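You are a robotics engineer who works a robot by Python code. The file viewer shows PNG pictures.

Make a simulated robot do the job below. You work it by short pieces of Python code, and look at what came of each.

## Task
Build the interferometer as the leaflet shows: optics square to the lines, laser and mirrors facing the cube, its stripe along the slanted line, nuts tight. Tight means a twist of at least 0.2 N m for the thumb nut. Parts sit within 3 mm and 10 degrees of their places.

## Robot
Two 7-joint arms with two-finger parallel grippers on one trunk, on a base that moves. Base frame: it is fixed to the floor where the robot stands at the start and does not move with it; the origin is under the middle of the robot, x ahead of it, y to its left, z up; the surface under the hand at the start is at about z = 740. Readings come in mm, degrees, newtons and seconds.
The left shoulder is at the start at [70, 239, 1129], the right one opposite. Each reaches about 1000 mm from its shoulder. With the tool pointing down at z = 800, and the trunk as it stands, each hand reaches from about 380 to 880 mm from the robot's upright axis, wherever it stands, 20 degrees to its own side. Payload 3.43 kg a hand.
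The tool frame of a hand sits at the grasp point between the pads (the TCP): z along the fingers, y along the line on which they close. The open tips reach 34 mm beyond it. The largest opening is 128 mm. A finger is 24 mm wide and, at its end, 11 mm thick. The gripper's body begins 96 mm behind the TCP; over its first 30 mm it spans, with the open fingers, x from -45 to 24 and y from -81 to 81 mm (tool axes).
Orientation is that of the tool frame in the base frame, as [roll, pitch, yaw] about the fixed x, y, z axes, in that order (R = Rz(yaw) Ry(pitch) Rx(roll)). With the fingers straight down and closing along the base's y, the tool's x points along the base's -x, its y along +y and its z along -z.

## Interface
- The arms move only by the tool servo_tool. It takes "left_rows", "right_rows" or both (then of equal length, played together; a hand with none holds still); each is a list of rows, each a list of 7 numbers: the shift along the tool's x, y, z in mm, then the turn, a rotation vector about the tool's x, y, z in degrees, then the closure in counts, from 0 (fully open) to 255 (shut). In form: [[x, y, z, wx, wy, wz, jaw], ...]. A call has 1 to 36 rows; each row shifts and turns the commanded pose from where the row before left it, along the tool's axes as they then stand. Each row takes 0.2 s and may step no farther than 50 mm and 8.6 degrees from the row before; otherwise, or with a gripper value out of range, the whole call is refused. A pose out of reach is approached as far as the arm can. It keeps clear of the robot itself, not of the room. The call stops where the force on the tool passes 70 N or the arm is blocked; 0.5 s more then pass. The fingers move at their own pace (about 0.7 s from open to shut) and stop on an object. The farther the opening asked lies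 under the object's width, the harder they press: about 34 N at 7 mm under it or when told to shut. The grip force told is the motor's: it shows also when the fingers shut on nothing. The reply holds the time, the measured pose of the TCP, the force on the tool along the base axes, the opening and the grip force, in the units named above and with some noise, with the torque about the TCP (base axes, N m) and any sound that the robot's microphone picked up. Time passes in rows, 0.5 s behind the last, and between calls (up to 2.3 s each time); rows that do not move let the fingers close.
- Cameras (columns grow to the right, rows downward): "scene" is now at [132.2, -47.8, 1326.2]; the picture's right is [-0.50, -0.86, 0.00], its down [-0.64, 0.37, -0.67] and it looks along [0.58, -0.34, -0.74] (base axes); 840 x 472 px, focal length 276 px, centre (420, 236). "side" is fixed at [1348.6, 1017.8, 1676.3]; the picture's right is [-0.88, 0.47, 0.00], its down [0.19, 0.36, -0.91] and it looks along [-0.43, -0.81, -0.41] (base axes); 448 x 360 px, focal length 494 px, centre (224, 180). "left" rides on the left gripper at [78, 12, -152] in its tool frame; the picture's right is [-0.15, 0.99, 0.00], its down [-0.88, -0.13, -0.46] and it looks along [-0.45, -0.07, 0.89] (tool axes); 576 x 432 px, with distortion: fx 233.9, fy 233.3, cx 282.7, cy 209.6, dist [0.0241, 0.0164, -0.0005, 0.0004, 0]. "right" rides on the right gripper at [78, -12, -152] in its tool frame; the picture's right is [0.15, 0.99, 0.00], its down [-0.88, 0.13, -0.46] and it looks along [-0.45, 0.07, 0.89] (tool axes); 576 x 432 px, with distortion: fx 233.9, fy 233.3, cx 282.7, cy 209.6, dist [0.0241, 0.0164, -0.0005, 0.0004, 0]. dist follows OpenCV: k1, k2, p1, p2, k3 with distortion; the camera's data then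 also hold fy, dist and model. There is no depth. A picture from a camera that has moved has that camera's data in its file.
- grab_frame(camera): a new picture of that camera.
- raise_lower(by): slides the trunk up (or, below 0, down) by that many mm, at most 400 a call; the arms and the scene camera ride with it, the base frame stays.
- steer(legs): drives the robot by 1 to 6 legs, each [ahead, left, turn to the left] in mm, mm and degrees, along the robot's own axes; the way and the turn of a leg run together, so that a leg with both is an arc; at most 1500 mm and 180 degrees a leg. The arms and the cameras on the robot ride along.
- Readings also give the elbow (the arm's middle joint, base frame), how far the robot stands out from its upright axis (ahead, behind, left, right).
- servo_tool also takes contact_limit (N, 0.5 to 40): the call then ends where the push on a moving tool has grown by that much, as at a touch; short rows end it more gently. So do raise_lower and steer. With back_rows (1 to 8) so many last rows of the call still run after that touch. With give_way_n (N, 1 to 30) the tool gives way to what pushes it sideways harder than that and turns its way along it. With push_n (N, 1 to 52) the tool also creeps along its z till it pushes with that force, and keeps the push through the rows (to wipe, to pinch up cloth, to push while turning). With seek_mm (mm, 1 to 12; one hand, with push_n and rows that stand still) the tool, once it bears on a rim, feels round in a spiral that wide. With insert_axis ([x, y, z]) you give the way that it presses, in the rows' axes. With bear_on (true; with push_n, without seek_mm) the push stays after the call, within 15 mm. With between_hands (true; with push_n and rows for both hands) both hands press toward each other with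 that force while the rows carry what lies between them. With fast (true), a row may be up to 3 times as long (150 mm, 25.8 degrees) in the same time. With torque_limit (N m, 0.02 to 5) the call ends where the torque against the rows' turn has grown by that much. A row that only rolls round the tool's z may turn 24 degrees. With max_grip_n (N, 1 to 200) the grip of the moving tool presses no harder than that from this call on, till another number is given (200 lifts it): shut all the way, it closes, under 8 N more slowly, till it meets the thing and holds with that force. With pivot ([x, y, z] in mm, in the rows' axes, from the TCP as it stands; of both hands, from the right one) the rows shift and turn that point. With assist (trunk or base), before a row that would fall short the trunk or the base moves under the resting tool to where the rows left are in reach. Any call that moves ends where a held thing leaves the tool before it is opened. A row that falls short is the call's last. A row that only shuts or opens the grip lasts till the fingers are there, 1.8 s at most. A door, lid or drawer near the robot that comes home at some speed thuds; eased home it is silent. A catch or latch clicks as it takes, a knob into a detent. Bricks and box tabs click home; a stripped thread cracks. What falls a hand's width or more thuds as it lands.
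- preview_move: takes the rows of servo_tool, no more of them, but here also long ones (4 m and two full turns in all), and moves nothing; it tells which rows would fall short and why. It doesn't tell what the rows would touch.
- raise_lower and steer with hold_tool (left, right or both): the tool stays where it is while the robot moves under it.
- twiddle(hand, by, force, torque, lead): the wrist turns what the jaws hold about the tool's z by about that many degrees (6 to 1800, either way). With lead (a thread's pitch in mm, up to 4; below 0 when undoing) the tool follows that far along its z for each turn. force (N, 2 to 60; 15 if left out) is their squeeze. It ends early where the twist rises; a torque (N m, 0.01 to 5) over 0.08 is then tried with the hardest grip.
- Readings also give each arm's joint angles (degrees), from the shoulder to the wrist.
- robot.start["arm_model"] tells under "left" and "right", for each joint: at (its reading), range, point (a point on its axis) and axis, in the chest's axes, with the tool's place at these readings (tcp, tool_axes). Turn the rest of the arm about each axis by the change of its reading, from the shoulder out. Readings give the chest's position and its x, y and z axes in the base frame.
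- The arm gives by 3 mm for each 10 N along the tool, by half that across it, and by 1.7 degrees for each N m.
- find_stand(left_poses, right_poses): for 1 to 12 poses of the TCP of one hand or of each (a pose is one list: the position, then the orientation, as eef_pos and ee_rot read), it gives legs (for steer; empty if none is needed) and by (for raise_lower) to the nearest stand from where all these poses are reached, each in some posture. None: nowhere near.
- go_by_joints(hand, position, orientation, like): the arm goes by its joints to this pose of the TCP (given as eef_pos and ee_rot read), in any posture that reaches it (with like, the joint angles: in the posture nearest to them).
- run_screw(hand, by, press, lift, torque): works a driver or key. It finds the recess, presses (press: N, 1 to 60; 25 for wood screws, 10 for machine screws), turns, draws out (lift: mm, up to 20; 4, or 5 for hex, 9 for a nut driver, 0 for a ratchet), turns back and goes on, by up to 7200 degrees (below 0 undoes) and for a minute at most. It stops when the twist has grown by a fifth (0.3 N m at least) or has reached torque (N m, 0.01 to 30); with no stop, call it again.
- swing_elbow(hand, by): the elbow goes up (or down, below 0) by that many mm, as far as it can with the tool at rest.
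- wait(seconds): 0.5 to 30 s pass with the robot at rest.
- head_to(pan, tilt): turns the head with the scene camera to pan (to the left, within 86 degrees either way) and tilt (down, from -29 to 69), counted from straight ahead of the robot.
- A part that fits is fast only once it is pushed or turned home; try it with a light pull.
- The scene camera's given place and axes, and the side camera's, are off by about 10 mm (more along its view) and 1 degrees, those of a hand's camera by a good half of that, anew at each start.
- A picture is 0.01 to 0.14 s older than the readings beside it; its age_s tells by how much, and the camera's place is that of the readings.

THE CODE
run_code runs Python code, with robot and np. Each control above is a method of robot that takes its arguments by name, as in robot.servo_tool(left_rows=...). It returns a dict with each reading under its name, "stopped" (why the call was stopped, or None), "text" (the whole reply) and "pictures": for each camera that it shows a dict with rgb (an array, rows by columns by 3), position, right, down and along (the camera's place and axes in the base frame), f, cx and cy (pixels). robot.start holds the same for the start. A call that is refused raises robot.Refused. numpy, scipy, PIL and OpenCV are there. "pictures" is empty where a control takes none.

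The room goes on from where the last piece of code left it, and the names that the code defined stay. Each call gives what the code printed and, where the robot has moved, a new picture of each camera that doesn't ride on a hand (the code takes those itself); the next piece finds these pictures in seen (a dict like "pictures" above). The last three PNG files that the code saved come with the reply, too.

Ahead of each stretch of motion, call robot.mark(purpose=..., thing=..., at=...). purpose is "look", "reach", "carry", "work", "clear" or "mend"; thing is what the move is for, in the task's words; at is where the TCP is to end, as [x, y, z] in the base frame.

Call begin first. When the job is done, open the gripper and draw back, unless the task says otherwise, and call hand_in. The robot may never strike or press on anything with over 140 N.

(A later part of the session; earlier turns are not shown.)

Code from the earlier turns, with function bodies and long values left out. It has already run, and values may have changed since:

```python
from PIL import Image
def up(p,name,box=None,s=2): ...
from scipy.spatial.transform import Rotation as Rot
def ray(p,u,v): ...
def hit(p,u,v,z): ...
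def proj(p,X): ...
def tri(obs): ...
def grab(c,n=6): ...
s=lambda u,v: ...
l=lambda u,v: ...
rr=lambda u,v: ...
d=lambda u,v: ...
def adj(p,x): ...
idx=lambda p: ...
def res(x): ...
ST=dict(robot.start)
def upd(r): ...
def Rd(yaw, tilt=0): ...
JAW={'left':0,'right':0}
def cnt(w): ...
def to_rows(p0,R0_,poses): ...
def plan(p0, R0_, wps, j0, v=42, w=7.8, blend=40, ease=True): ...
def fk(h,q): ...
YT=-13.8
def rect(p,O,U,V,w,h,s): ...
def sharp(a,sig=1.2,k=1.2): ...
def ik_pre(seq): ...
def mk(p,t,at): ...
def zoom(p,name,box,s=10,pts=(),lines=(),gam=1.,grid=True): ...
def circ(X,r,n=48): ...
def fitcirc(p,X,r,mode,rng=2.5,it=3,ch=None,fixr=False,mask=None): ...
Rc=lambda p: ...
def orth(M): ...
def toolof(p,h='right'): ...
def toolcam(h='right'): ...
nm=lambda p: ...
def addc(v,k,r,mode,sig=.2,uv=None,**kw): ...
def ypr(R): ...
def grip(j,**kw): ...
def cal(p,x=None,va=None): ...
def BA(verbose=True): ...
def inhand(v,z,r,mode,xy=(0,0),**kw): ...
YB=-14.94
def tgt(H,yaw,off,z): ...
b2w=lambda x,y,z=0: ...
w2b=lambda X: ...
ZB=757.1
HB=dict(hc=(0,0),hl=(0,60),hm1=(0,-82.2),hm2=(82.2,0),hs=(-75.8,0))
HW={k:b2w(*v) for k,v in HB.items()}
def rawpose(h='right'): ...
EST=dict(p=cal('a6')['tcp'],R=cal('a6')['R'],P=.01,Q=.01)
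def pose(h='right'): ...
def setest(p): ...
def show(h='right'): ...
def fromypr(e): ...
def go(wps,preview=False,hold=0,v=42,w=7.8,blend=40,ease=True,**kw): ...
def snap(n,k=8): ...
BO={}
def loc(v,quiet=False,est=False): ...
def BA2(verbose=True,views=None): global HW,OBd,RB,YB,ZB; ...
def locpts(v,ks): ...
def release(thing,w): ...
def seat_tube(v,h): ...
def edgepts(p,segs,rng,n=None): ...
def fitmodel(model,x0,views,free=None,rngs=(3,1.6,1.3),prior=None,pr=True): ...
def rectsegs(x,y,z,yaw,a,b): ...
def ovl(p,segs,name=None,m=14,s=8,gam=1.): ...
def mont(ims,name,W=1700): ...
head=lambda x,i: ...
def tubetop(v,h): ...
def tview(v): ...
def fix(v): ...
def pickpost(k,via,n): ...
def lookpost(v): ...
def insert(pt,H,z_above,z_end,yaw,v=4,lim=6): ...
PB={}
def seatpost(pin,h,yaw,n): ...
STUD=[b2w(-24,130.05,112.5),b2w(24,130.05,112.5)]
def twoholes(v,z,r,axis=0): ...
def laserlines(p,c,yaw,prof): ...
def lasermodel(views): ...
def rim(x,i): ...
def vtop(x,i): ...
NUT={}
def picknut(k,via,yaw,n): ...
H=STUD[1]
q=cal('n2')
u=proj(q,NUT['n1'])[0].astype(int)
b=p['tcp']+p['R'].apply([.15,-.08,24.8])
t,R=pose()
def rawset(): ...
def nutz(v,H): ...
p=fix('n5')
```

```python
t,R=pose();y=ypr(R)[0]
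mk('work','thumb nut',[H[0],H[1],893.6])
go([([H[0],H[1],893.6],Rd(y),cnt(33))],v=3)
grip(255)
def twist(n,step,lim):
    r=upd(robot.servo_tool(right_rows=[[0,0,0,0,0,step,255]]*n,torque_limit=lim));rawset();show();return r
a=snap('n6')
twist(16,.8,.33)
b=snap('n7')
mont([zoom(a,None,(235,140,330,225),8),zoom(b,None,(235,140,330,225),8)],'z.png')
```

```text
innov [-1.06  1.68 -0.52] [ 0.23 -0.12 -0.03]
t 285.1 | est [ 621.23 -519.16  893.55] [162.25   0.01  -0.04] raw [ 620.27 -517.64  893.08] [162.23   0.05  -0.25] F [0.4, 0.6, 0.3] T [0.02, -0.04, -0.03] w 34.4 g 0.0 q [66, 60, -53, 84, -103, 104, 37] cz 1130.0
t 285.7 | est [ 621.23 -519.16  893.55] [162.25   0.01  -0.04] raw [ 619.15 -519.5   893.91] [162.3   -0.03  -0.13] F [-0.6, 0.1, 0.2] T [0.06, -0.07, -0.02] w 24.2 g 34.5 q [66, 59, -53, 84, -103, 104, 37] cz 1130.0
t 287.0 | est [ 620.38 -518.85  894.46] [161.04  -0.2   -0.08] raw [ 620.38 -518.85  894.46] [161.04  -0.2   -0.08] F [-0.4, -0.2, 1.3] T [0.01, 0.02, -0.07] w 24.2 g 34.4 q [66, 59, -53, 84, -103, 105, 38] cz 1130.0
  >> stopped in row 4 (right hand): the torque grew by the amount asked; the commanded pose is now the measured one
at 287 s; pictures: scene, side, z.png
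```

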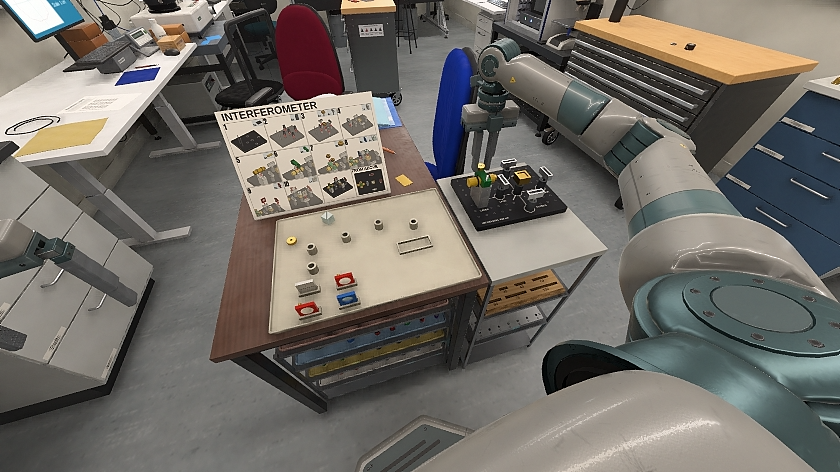

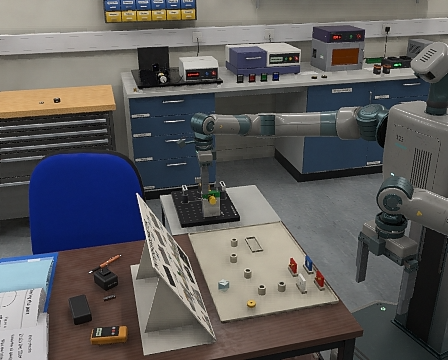

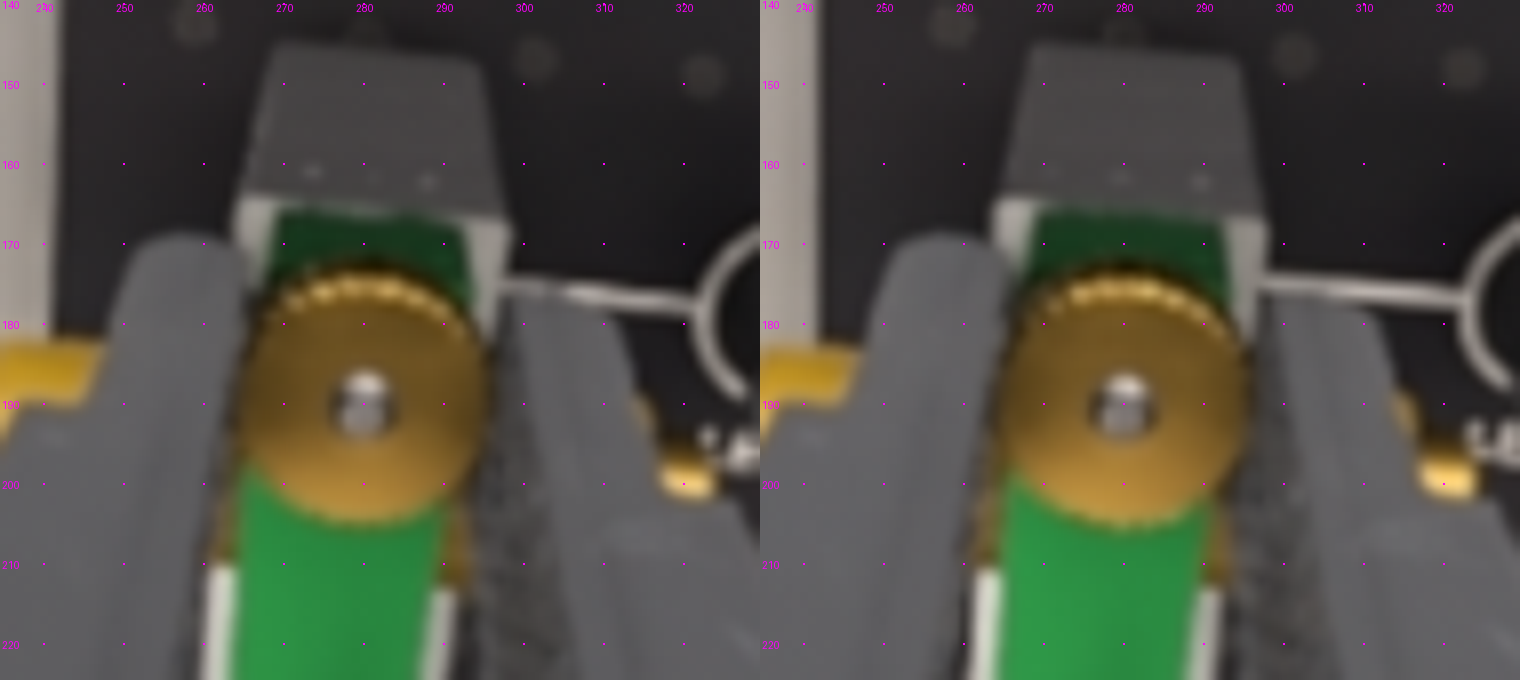

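```python
fix('n7')
t=release('thumb nut',40)
X=picknut('n2',[([t[0],t[1],945],None),([670,-300,945],Rd(-115)),([725,-30,900],Rd(-35))],-22,'o1')
H=STUD[0];mk('carry','thumb nut',[H[0],H[1],897])
go([([X[0],X[1],850],None),([620,-370,940],Rd(-5)),([H[0],H[1],940],Rd(0)),([H[0],H[1],914],None)],hold=2,blend=25)
p=fix('o2');c=inhand('o2',24.8,2.9,1);print(c)
mont([Image.fromarray(p['rgb']).resize((1008,756),Image.BICUBIC),zoom(p,None,(235,130,330,245),7,pts=proj(p,STUD))],'z.png',1900)
```

```text
loc n7 31 rms 0.08 [ 1.35 -0.96 -0.13  0.02 -0.02  0.02] tcp [ 621.73 -519.81  894.32] [161.06  -0.19  -0.12]
t 287.5 | est [ 621.73 -519.81  894.32] [161.06  -0.19  -0.12] raw [ 619.28 -518.19  893.66] [161.58  -0.21  -0.16] F [-0.5, 0.0, -0.8] T [0.0, -0.01, 0.01] w 40.4 g 0.1 q [66, 59, -53, 84, -103, 105, 37] cz 1130.0
innov [-3.46  1.13 -1.73] [0.04 0.16 0.16]
t 294.3 | est [734.7   23.83 801.34] [-21.96   0.04  -0.01] raw [734.56  23.88 801.27] [-21.84   0.17  -0.03] F [-0.8, -0.2, 0.0] T [0.01, -0.04, 0.03] w 40.4 g 0.0 q [80, 1, -84, 52, -101, 88, -107] cz 1128.5
[738.05  21.67 755.  ] 2.9905667269907674 0.004365357381978852 [737.79  21.72 755.  ] 12.484203319866872 0.054369049751416654
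innov [-0.46  0.67  0.77] [-0.1   0.19  0.18]
t 295.5 | est [737.82  22.   780.19] [-21.96   0.03  -0.03] raw [737.59  22.34 780.57] [-21.82   0.14  -0.16] F [-0.3, -0.1, 0.2] T [-0.02, -0.02, -0.05] w 40.4 g 0.1 q [78, 0, -84, 50, -102, 86, -108] cz 1128.5
t 296.0 | est [737.82  22.   780.19] [-21.96   0.03  -0.03] raw [736.63  23.31 781.97] [-21.76  -0.31  -0.27] F [0.7, -0.2, 1.1] T [0.01, 0.03, -0.01] w 24.9 g 34.0 q [78, 0, -84, 51, -102, 86, -108] cz 1128.5
(array([-0.11,  0.36, 24.8 ]), np.float64(2.999336461914645), 0.025014618422396273, array([280.51, 191.33])) (array([-0.38, -0.02, 24.8 ]), np.float64(3.0231932326378437), 0.050188358866709804, array([279.96, 191.57]))
innov [0.49 0.14 0.03] [ 0.06 -0.16 -0.1 ]
t 301.0 | est [ 575.28 -506.83  914.02] [-0.02 -0.04  0.01] raw [ 575.45 -506.79  914.03] [-0.1  -0.16  0.06] F [-0.2, 1.1, -0.4] T [0.01, 0.0, 0.01] w 24.9 g 33.7 q [82, 68, -76, 95, -92, 96, -153] cz 1129.8
loc o2 30 rms 0.09 [ 0.16 -0.14  0.7   0.03 -0.03 -0.13] tcp [ 575.44 -506.98  914.72] [-0.16 -0.07  0.05]
(array([-0.5 , -0.04, 24.8 ]), np.float64(2.905693461020805), 0.005079976267031938, array([279.91, 191.71]))
at 301 s; pictures: scene, side, z.png
```

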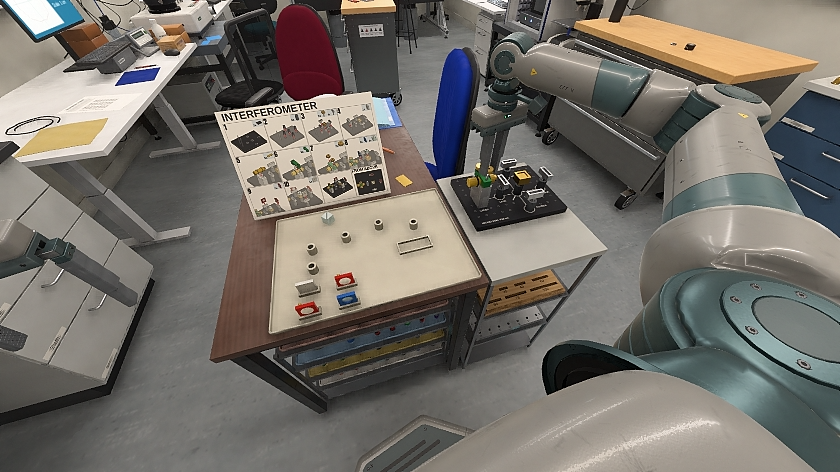

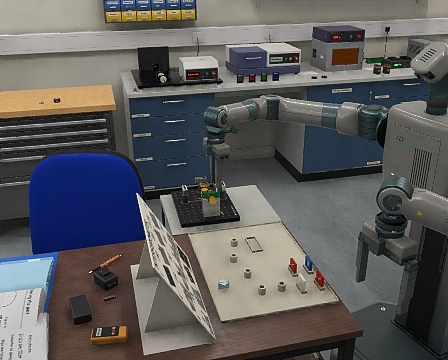

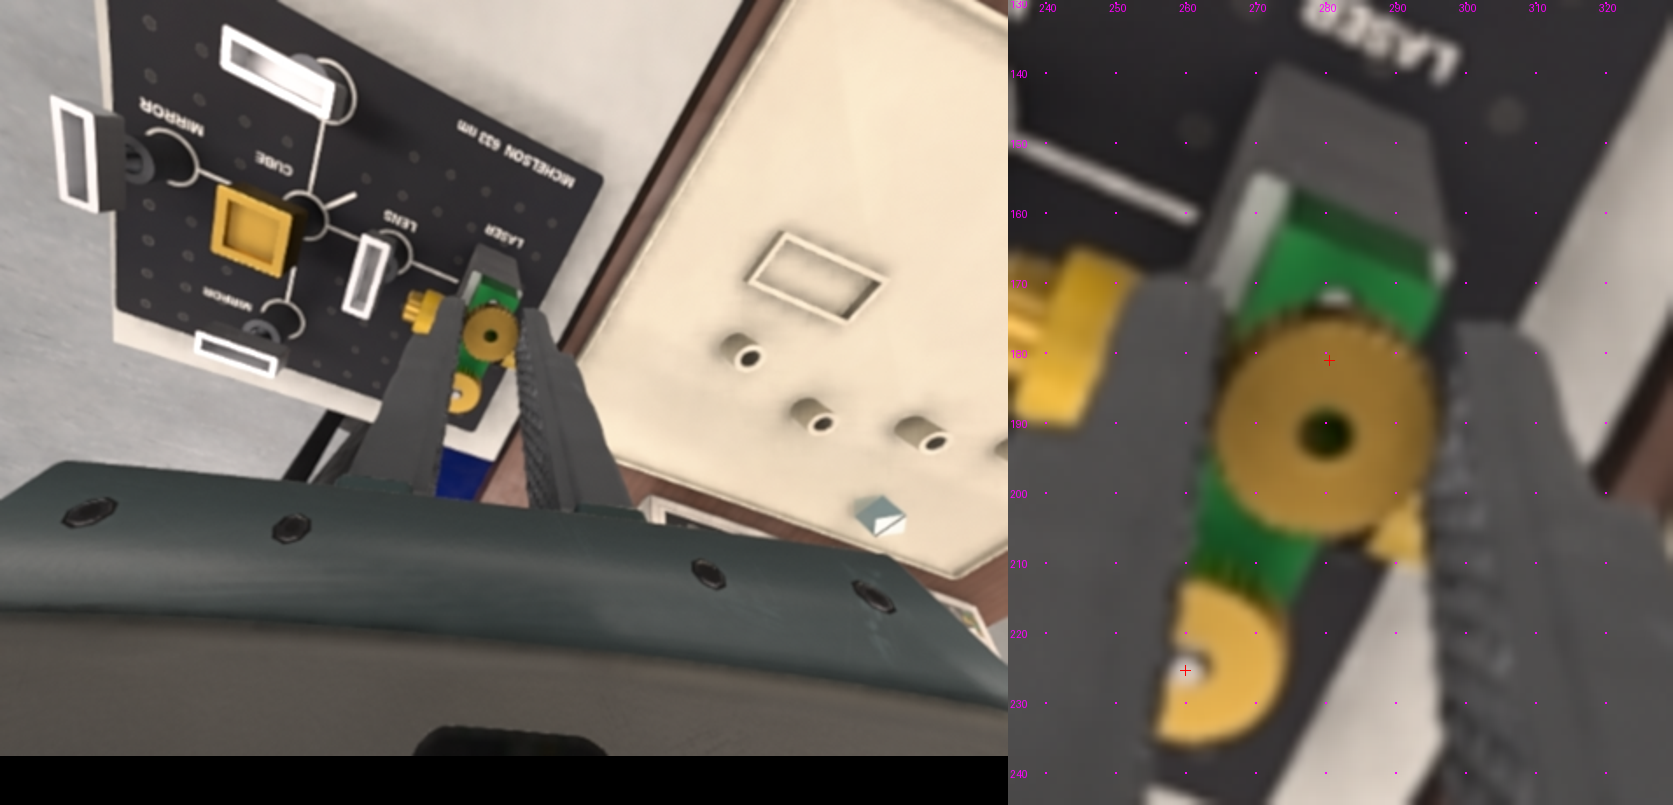

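```python
insert([-.4,-.02,38.8],H,H[2]+2,H[2]-13,0,v=2,lim=3)
snap('o3');p=loc('o3');BO.pop('o3',None);b=p['tcp']+p['R'].apply([-.4,0,24.8]);print('top-stud',b-H,inhand('o3',24.8,2.9,1))
assert (b-H)[2]<4
mk('work','thumb nut',p['tcp']+[0,0,-4])
r=upd(robot.twiddle(hand='right',by=1800,force=15,torque=0.35,lead=0.85));rawset();show();JAW['right']=cnt(ST['right_grip_width'])
p=fix('o4');nutz('o4',H)
mont([Image.fromarray(p['rgb']).resize((1008,756),Image.BICUBIC),zoom(p,None,(235,130,330,245),7,pts=proj(p,STUD))],'z.png',1900)
zoom(grab('scene',8),'s.png',(455,150,525,220),12)
```

```text
innov [-0.24  1.55  0.01] [ 0.22 -0.04  0.34]
t 303.9 | est [ 574.54 -506.74  897.29] [ 0.06 -0.01  0.04] raw [ 574.32 -505.35  897.3 ] [ 0.34 -0.04  0.22] F [-0.3, 0.6, 0.1] T [0.0, 0.01, 0.01] w 24.8 g 33.4 q [81, 68, -76, 95, -92, 94, -153] cz 1129.8
  >> stopped in row 12 (right hand): the force on the tool changed by as much as was asked; the commanded pose now lies on the row's line, as far along as the tool got
loc o3 30 rms 0.09 [-0.22 -0.19  0.67  0.32  0.06  0.35] tcp [ 574.32 -506.93  897.96] [0.41 0.05 0.36]
top-stud [-0.26  0.15  3.7 ] (array([-0.04, -0.19, 24.8 ]), np.float64(3.226078822363399), 0.0040311097128626905, array([279.8 , 191.14]))
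t 376.4 | est [ 573.85 -505.67  890.55] [-161.04   -0.08    0.17] raw [ 573.85 -505.67  890.55] [-161.04   -0.08    0.17] F [0.4, 0.2, 0.1] T [0.02, 0.01, -0.02] w 39.2 g 0.2 q [60, 64, -48, 95, -101, 105, 6] cz 1129.8
  >> fingers rolled: 1477.0
  >> strokes: 12
  >> stopped: the twist at the wrist rose to the torque asked for
loc: few 1
nut top [-0.78  1.56  1.74] 0.10640087615091876
nut top [-0.82  1.64  2.57] 0.054886120019894236
at 376 s; pictures: scene, side, z.png, s.png
```

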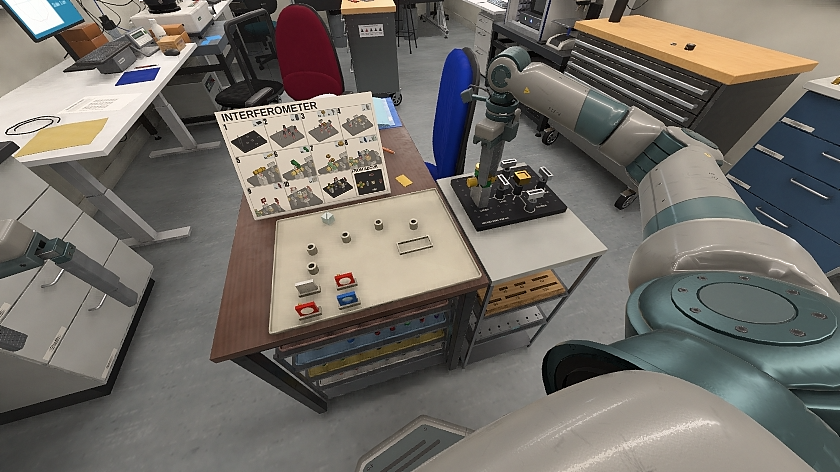

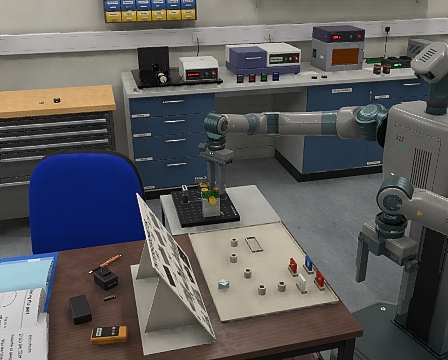

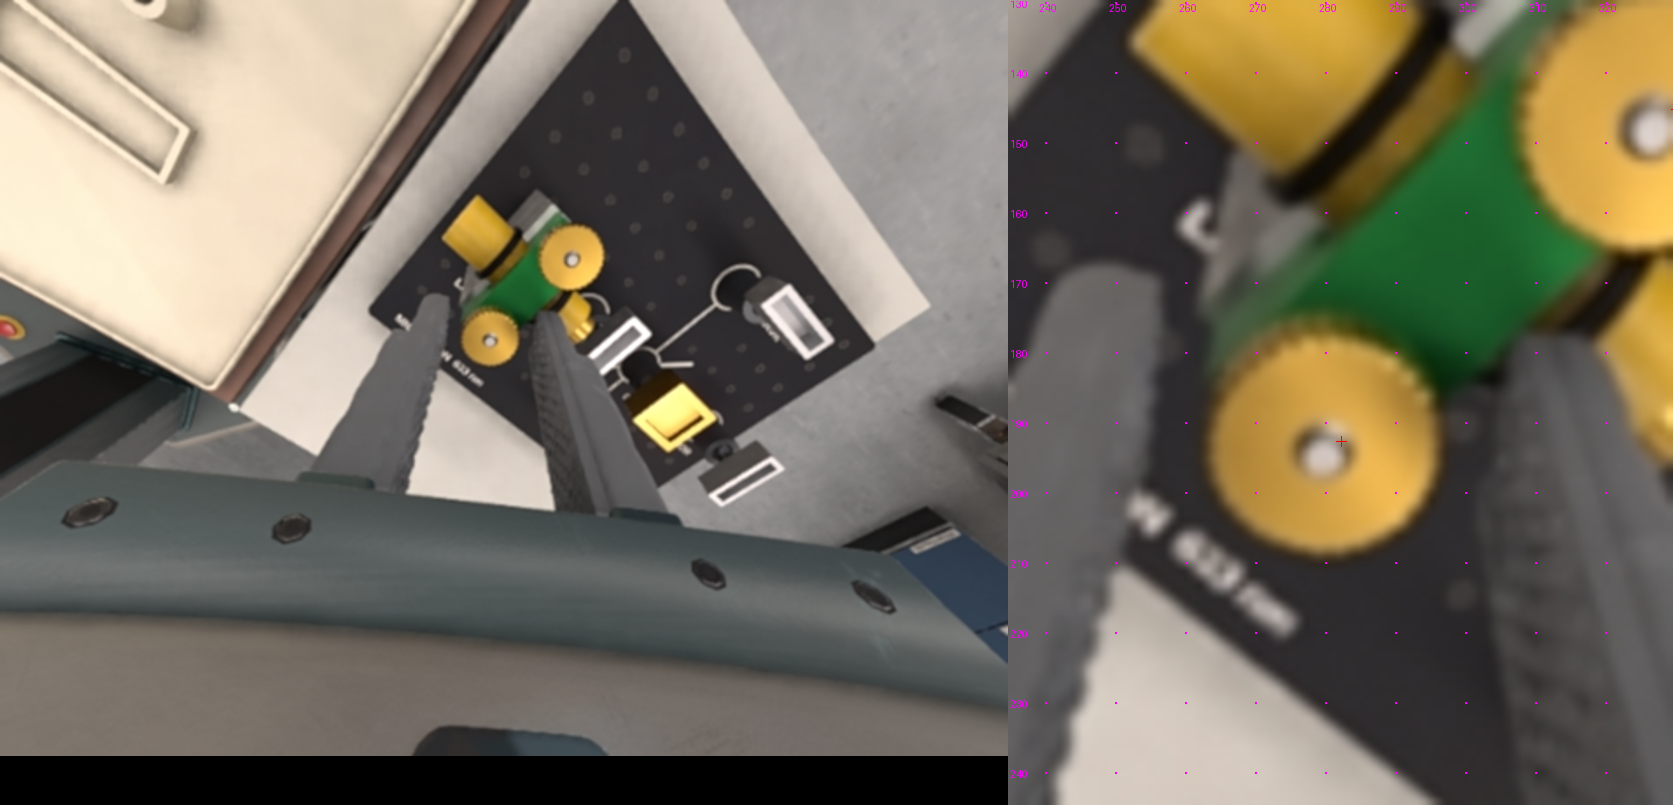

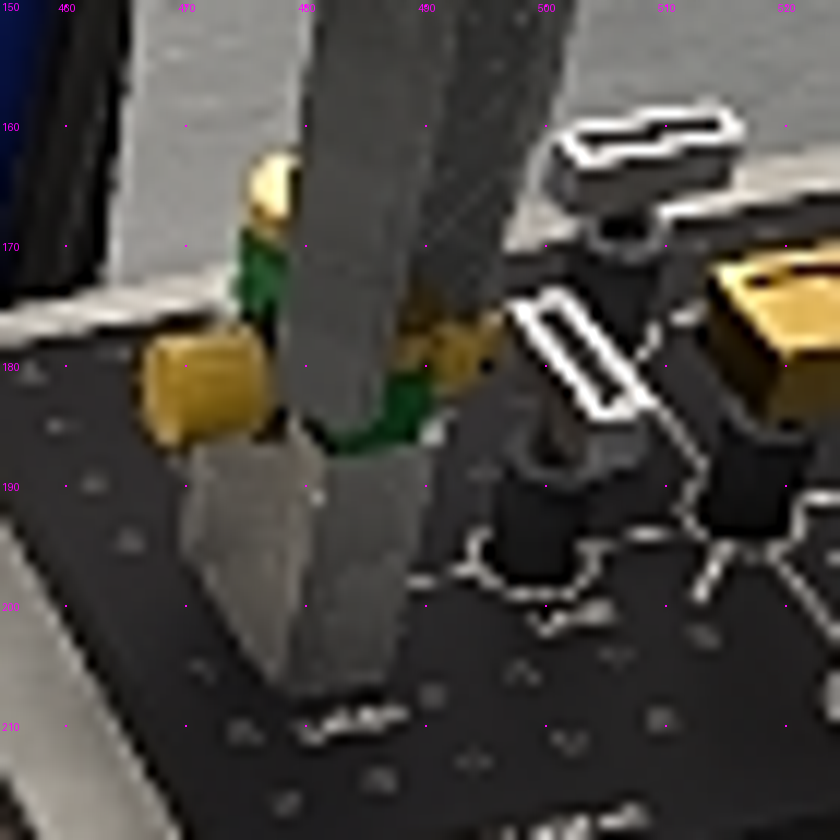

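```python
EST['p'][:2]=H[:2]+[.8,-.3];EST['p'][2]+=.8
p=fix('o4');nutz('o4',STUD[0])
plate=lambda x,i:rectsegs(*x[:6])
PL={};ims=[]
for k,cs in dict(lens=[(745,361),(842,366),(838,380),(745,377)],m1=[(722,466),(806,468),(803,481),(720,480)],m2=[(960,369),(1061,373),(1053,390),(955,386)],scr=[(905,487),(991,491),(984,504),(900,500)]).items():
    c=np.mean([hit(cal('d1'),u/2-.5,v/2-.5,785) for u,v in cs],0);vs=[]
    for v in('d1','d1g','c1','j1','f1','n1','n1b'):
        u=proj(cal(v),[a for a,b in rectsegs(*c,YT,8,40)])
        if u.min()>3 and u[:,0].max()<572 and u[:,1].max()<290:vs.append(v)
    print(k,vs);vs=[cal(v) for v in vs]
    PL[k]=fitmodel(plate,[*c,YT,7.5,39.5],vs,rngs=(4,2.5,1.6,1.3));ims+=[ovl(p,plate(PL[k],0),m=12,s=4) for p in vs]
mont(ims,'z.png',1900)
c=np.mean([hit(cal('e1'),u/2.5-.5,v/2.5-.5,765) for u,v in[(376,453),(419,414),(470,459),(426,497)]],0)
vs=[cal(v) for v in('e1','k1','o1','f1g')]
xc=fitmodel(plate,[*c,31,24,24],vs);mont([ovl(p,plate(xc,0),m=12,s=7) for p in vs],'z2.png',1900)
```

```text
loc o4 26 rms 0.11 [ 0.98  0.91  0.13 -0.04 -0.03  0.02] tcp [ 576.74 -506.32  891.48] [-161.01   -0.07    0.22]
nut top [ 0.05 -0.11 -2.21] 0.05354710064977475
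nut top [ 0.02 -0.04 -1.34] 0.05029160391069354
lens ['d1', 'd1g', 'c1']
fit [481.19 -47.46 784.51 -13.48   7.5   39.31] n 143 med 0.11
m1 ['d1', 'd1g', 'c1', 'j1', 'n1', 'n1b']
fit [532.52 -59.04 782.91 -13.5    8.64  39.55] n 230 med 0.27
m2 ['d1']
fit [501.25  36.77 785.35 -14.15   9.36  39.16] n 49 med 0.10
scr ['d1', 'd1g', 'j1']
fit [561.31  25.04 783.87 -13.89   7.86  40.09] n 148 med 0.10
fit [768.44 -91.16 765.27  26.71  24.39  24.53] n 182 med 0.18
at 376 s; pictures: z.png, z2.png
```

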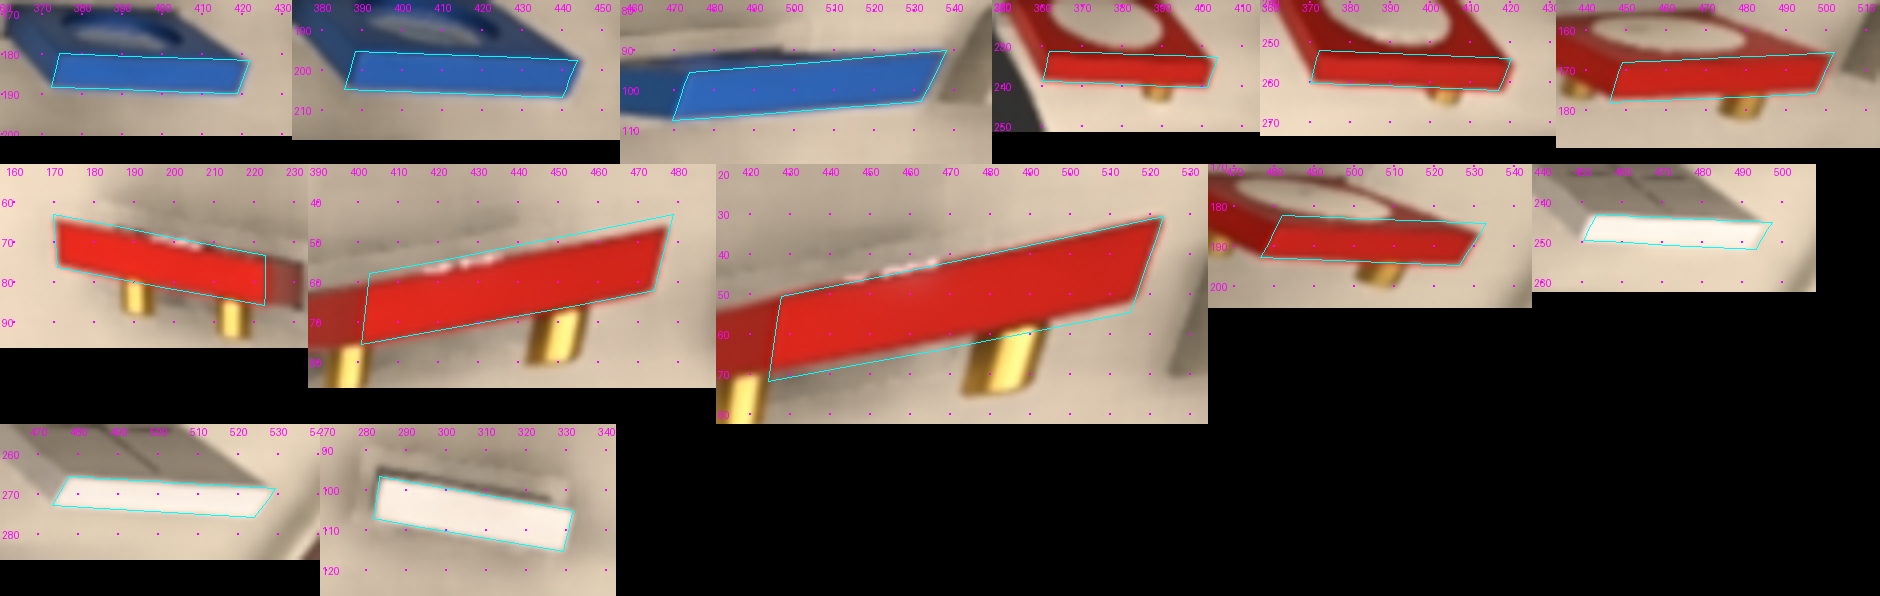

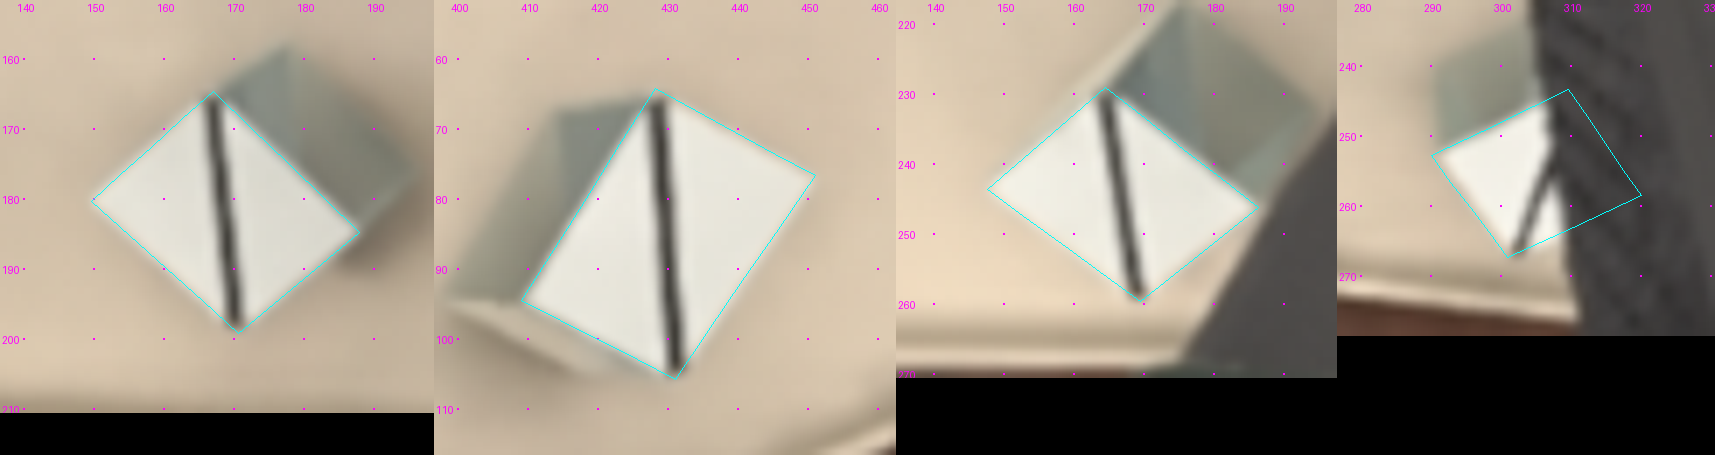

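```python
BV=dict(hm2=['h2','k2','n2','n4','n5','o2','o4'],hm1=['k2','l2','n4','n5','o2','o4'],hl=['k2','k3','m2','m3','n2','n3','o2','o3'],hs=['k2','l2','o2','o3','j3r'],hc=['g2','h2','k2','k3','l2','m2','n2','n4','n5','o2'])
PB['hc']=np.array([*HW['hc'][:2],826.8,YB,35.8,35.9,25.3,25.4])
for h,vs in BV.items():
    PB[h]=fitmodel(head,PB[h],[cal(v) for v in vs]);print(h,w2b(PB[h][:3]))
def pickplate(k,via,n):
    X=PL[k].copy();X[2]=784.7;X[4:]=7.9,39.8;mk('reach',dict(lens='lens',m1='mirror',m2='mirror',scr='screen')[k],[X[0],X[1],801])
    go(via+[([X[0],X[1],875],Rd(YT),cnt(56)),([X[0],X[1],830],None)],hold=1,blend=25)
    p=snap(n);X0=X;X=fitmodel(plate,X,[p],free=[0,1],rngs=(4,2.5,1.6,1.3));ovl(p,plate(X,0),'y.png',m=30,s=6);return X
t,R=pose();mk('clear','thumb nut',t+[0,0,55])
X=pickplate('lens',[([t[0],t[1],945],None),([545,-350,935],Rd(-110))],'p1')
```

```text
fit [ 643.   -659.37  821.88  -14.89   16.49   48.44    8.35   40.22] n 720 med 0.10
hm2 [81.11  0.35 64.92]
fit [ 543.75 -717.03  821.9  -104.92   16.25   47.96    8.17   40.09] n 628 med 0.19
hm1 [  0.12 -80.98  64.94]
fit [ 580.9  -580.2   821.62 -104.94   16.44   48.51    8.39   40.31] n 824 med 0.10
hl [ 0.67 60.79 64.66]
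fit [ 491.69 -618.8   821.69  -15.15   16.36   48.25    8.36   40.3 ] n 565 med 0.10
hs [-75.54   0.46  64.73]
fit [ 564.22 -638.73  826.09  -15.2    36.41   36.38   25.7    25.59] n 1295 med 0.18
hc [-0.33 -0.06 69.13]
innov [-5.43  0.09 -0.22] [-0.28  0.04  0.31]
t 382.4 | est [475.97 -47.38 829.79] [-13.72  -0.01  -0.07] raw [475.76 -47.38 829.78] [-13.49  -0.03  -0.28] F [0.3, 0.5, 0.3] T [0.0, 0.02, -0.01] w 55.5 g 0.0 q [77, 24, -85, 119, -100, 95, -72] cz 1128.8
fit [480.84 -46.46 784.7  -13.48   7.9   39.8 ] n 49 med 0.25
at 382 s; pictures: scene, side, y.png
```

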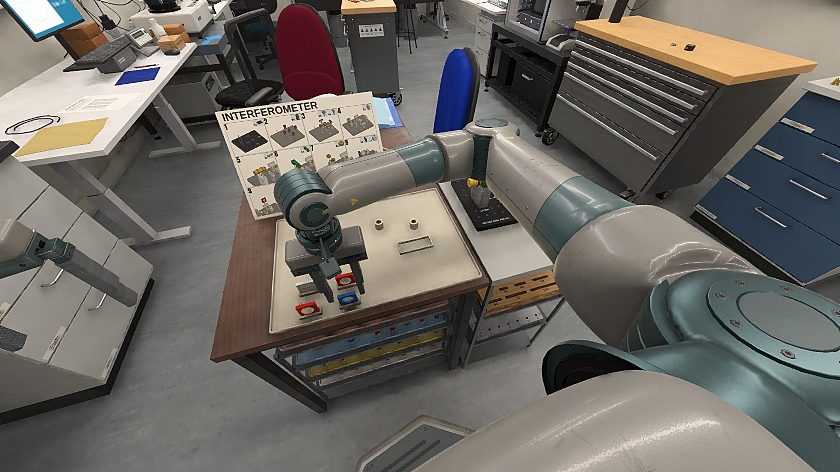

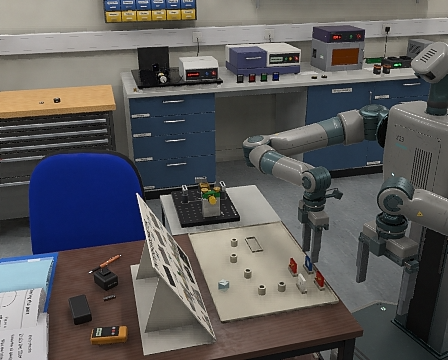

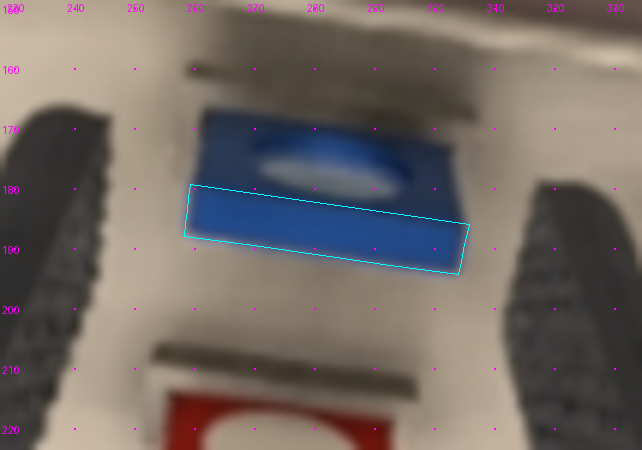

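```python
def gripplate(X,n):
    go([([X[0],X[1],823],Rd(YT)),([X[0],X[1],801],None)],v=15,blend=3)
    snap(n+'b');grip(255);snap(n+'g');assert 37.5<ST['right_grip_width']<41.5
def plate3(x,i):
    # top rectangle, and the side and bottom edges of the face toward the camera (tool frame); x[6]=lean
    R=Rot.from_euler('zy',[x[3],x[6]],degrees=True);c=np.array(x[:3]);a,b,h=x[4]/2,x[5]/2,x[7];P=lambda *q:c+R.apply(q)
    return [(P(a,-b,0),P(a,b,0)),(P(-a,-b,0),P(-a,b,0)),(P(a,-b,h),P(a,b,h)),(P(a,-b,20),P(a,-b,h)),(P(a,b,20),P(a,b,h)),(P(a,-b,0),P(-a,-b,0)),(P(a,b,0),P(-a,b,0))]
def lookplate(v,h):
    p=fix(v);tc=tview(v)
    xh=fitmodel(plate3,[0,0,16.3,0,8,40,0,44],[tc],free=[0,1,3]);fitmodel(plate3,xh,[tc],free=[0,1,3,6])
    s=fitmodel(lambda x,i:[head(x,i)[k] for k in(0,4)],PB[h],[p],free=[0,1],prior=np.ones(8)*.7,rngs=(1.6,1.3));print('slot shift',p['R'].inv().apply(s[:3]-PB[h][:3]))
    L=[proj(tc,np.linspace(a,b,3)) for a,b in plate3(xh,0)]+[proj(p,np.linspace(a,b,3)) for a,b in head(PB[h],0)]
    mont([zoom(tc,None,(240,145,325,215),10,gam=.7),zoom(tc,None,(240,145,325,215),10,lines=L,gam=.7)],'z.png',1900);return xh
gripplate(X,'p1')
H=PB['hl'][:3];mk('carry','lens',[H[0],H[1],871])
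go([([X[0],X[1],880],None),([550,-380,960],Rd(-80)),([H[0],H[1],960],Rd(PB['hl'][3])),([H[0],H[1],888],None)],hold=2,blend=25)
xh=lookplate('p2','hl')
```

```text
innov [ 0.21  0.11 -0.77] [-0.35  0.16  0.25]
t 383.6 | est [480.94 -46.41 800.61] [-13.75   0.01  -0.08] raw [481.04 -46.36 800.23] [-13.55   0.07  -0.38] F [0.5, -0.4, -0.4] T [0.03, 0.02, -0.04] w 55.5 g 0.1 q [75, 24, -87, 117, -103, 93, -73] cz 1128.8
t 384.3 | est [480.94 -46.41 800.61] [-13.75   0.01  -0.08] raw [480.85 -45.93 800.23] [-13.56   0.07  -0.36] F [-0.8, 0.1, -0.7] T [-0.02, 0.0, 0.0] w 38.8 g 34.0 q [75, 23, -87, 117, -103, 93, -73] cz 1128.8
innov [ 2.42 -0.79 -0.69] [-0.    0.07  0.09]
t 389.5 | est [ 582.48 -580.71  887.55] [-104.92   -0.     -0.02] raw [ 583.33 -580.99  887.31] [-104.85   -0.02   -0.07] F [0.7, 0.4, -0.5] T [-0.02, -0.01, 0.0] w 38.8 g 33.9 q [79, 70, -76, 84, -94, 93, -60] cz 1129.0
loc p2 30 rms 0.10 [ 1.78 -0.29 -0.05 -0.12  0.02  0.1 ] tcp [ 584.26 -581.    887.5 ] [-104.82   -0.13   -0.01]
fit [ 0.29  0.16 16.3   0.61  8.   40.    0.   44.  ] n 66 med 0.17
fit [ 0.34 -0.33 16.3   0.26  8.   40.    2.16 44.  ] n 81 med 0.11
fit [ 580.86 -580.36  821.62 -104.94   16.44   48.51    8.39   40.31] n 48 med 0.09
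slot shift [-0.16  0.    0.  ]
at 389 s; pictures: scene, side, z.png
```

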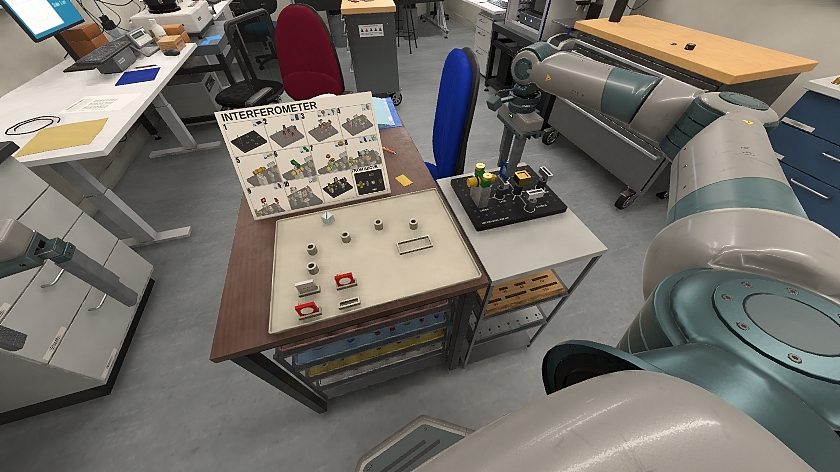

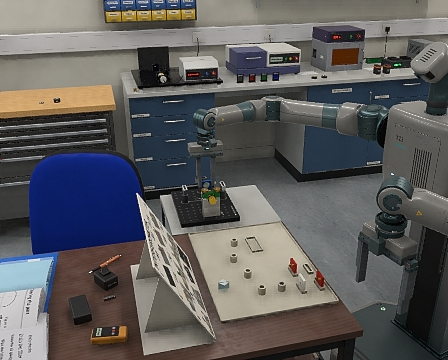

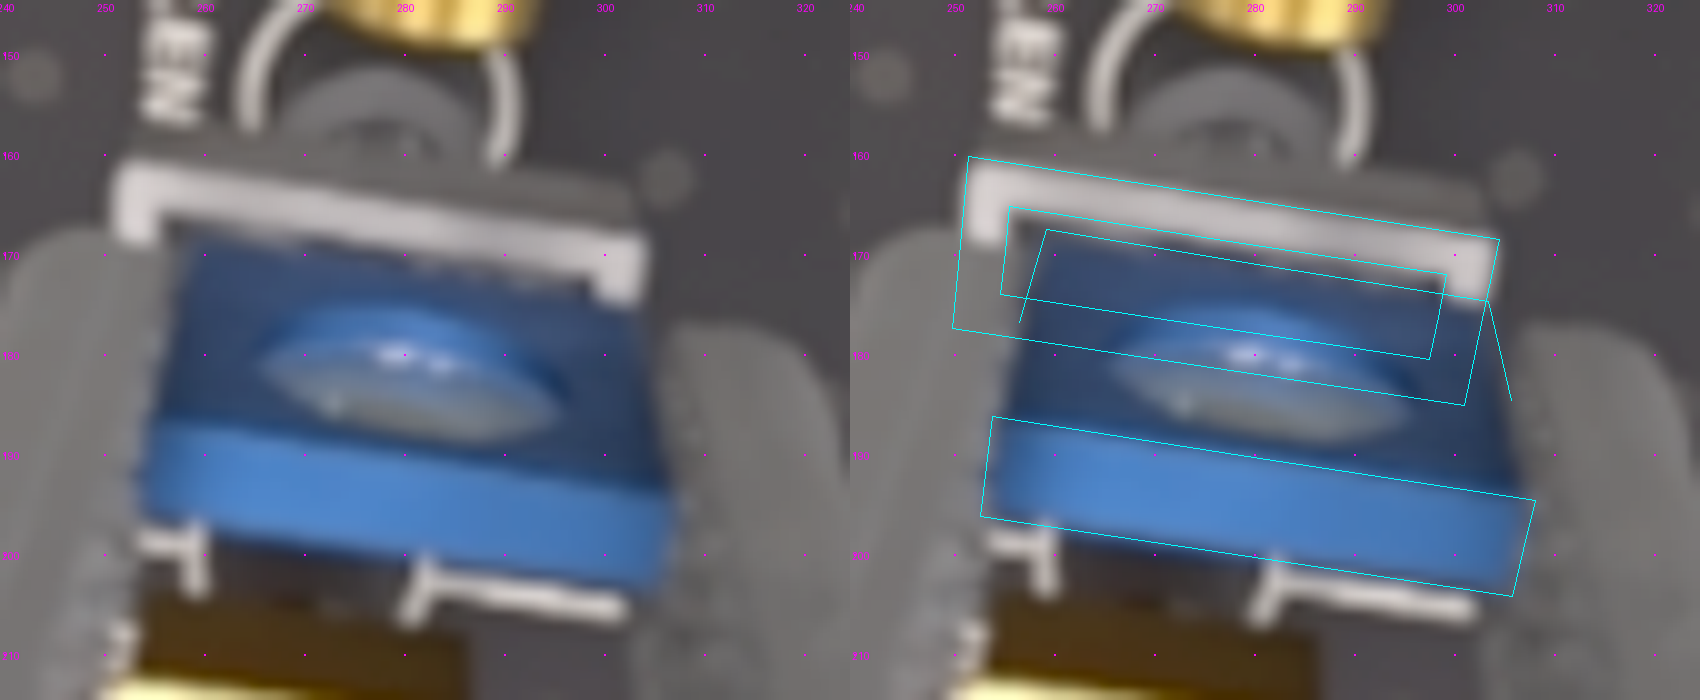

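```python
def seatplate(xh,h,n,depth=13):
    H=PB[h][:3]
    insert([xh[0],0,60.3],H,H[2]+3,H[2]-depth,PB[h][3]+np.clip(xh[3],-.4,.4),v=2.2,lim=4)
    snap(n);p=loc(n);BO.pop(n,None);tc=tview(n);x=fitmodel(lambda x,i:plate3(x,i)[:2],xh,[tc],free=[0,3])
    b=p['tcp']+p['R'].apply([xh[0],0,60.3]);print('bottom rel slot',p['R'].inv().apply(b-H),'centre over board',b[2]+22-ZB)
    EST['p'][:2]=p['tcp'][:2]
    mont([zoom(tc,None,(240,145,325,215),9,gam=.7),zoom(grab('scene',6),None,(460,140,570,220),8)],'z.png',1900);return (H-b)[2]
seatplate(xh,'hl','p3')
```

```text
innov [-1.86 -1.36  0.5 ] [-0.02 -0.05 -0.21]
t 392.4 | est [ 580.63 -580.63  868.97] [-104.58   -0.      0.01] raw [ 578.97 -581.84  869.42] [-104.75   -0.01    0.05] F [-0.2, 0.6, 0.3] T [0.03, 0.0, -0.02] w 38.8 g 33.5 q [77, 70, -76, 86, -94, 91, -60] cz 1129.0
loc p3 29 rms 0.11 [-0.35  1.73  0.62 -0.1   0.01 -0.21] tcp [ 580.28 -578.9   869.54] [-104.79   -0.1     0.03]
fit [ 0.38  0.16 16.3  -0.03  8.   40.    0.   44.  ] n 47 med 0.09
bottom rel slot [ 1.3  -0.91 12.38] centre over board 74.27545292615412
at 392 s; pictures: scene, side, z.png
```

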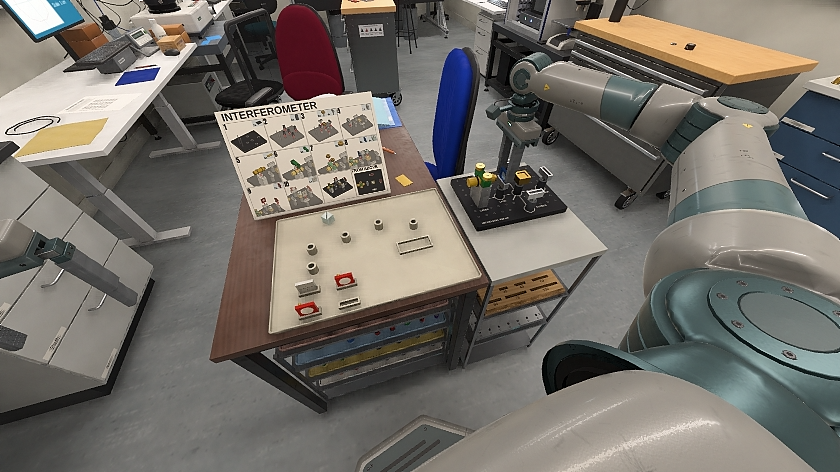

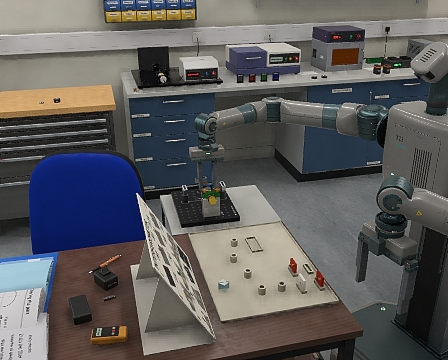

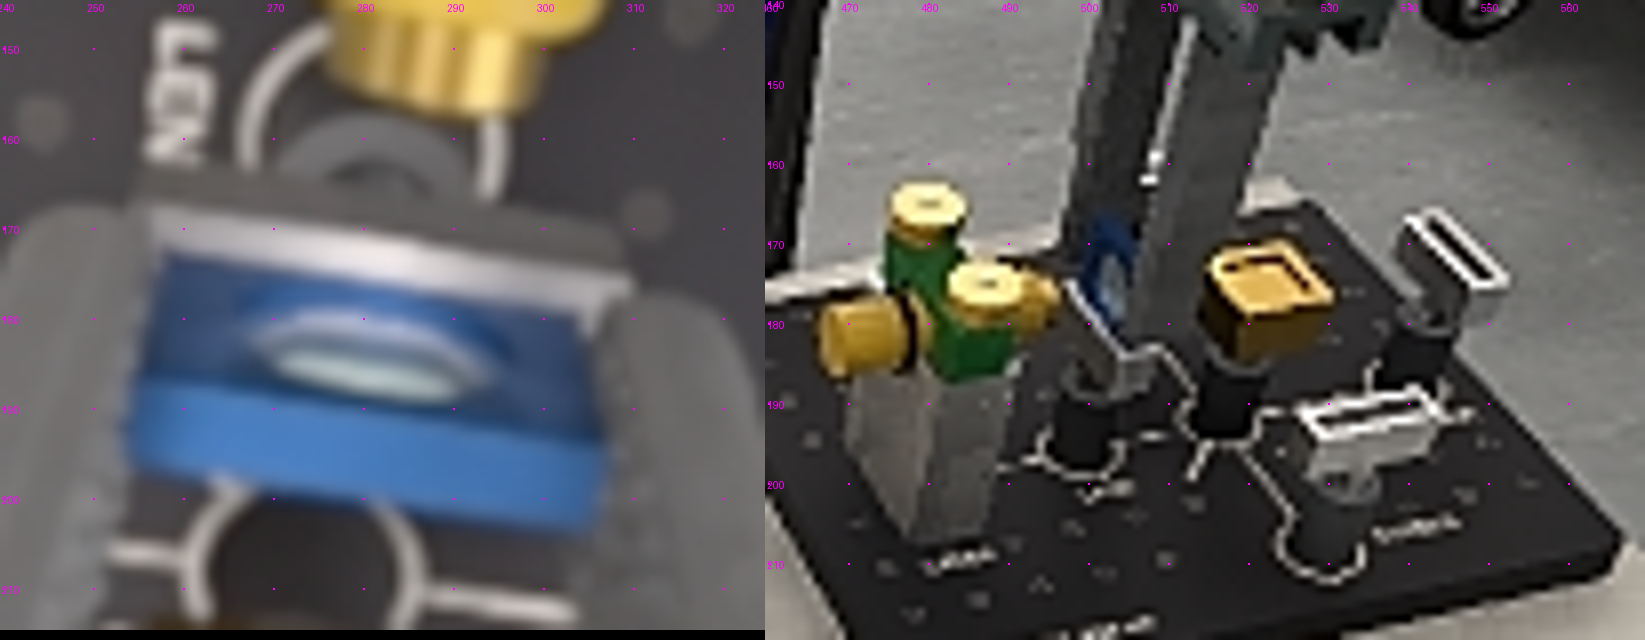

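```python
def centre(h,xh,dz=-1.2):
    t,R=pose();d=R.apply([xh[0],0,45]);go([(np.r_[HW[h][:2]-d[:2],t[2]+dz],R)],v=1.5,contact_limit=6)
centre('hl',xh)
snap('p4');p=loc('p4');print(w2b(p['tcp']+p['R'].apply([xh[0],0,38.3])));EST['p'][:2]=p['tcp'][:2]
t=release('lens',54)
def chkplate(n,h):
    snap(n);p=loc(n);x=fitmodel(plate,[*HW[h][:2],ZB+96.5,PB[h][3],7.8,39.2],[p],free=[0,1,3]);print(h,'top at',w2b(x[:3])[:2]-HB[h],x[3]-YB);ovl(p,plate(x,0),'y.png',m=28,s=7)
chkplate('p5','hl')
```

```text
innov [-0.29 -1.78  1.1 ] [ 0.06 -0.06 -0.21]
t 393.6 | est [ 579.94 -581.28  867.84] [-104.61    0.01    0.02] raw [ 579.68 -582.85  868.82] [-104.79    0.07    0.06] F [-0.5, 0.3, 0.3] T [-0.02, 0.01, -0.01] w 38.8 g 34.0 q [77, 70, -76, 85, -94, 91, -60] cz 1129.0
loc p4 25 rms 0.11 [ 0.21 -0.22  0.5  -0.04 -0.06 -0.24] tcp [ 580.15 -581.5   868.34] [-104.85   -0.01    0.08]
[ 0.33 59.63 73.08]
t 394.2 | est [ 580.15 -581.5   867.84] [-104.61    0.01    0.02] raw [ 579.46 -583.22  867.19] [-104.66    0.23    0.01] F [1.1, 1.3, -0.2] T [0.03, -0.02, -0.01] w 53.8 g 0.1 q [77, 70, -76, 85, -94, 91, -61] cz 1129.0
loc p5 33 rms 0.11 [ 0.39 -0.14  0.11  0.13 -0.05 -0.04] tcp [ 580.54 -581.63  867.95] [-104.65    0.15    0.03]
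fit [ 580.63 -579.85  853.46 -104.98    7.8    39.2 ] n 54 med 0.11
hl top at [0.31 1.07] -90.00700726588792
at 394 s; pictures: scene, side, y.png
```

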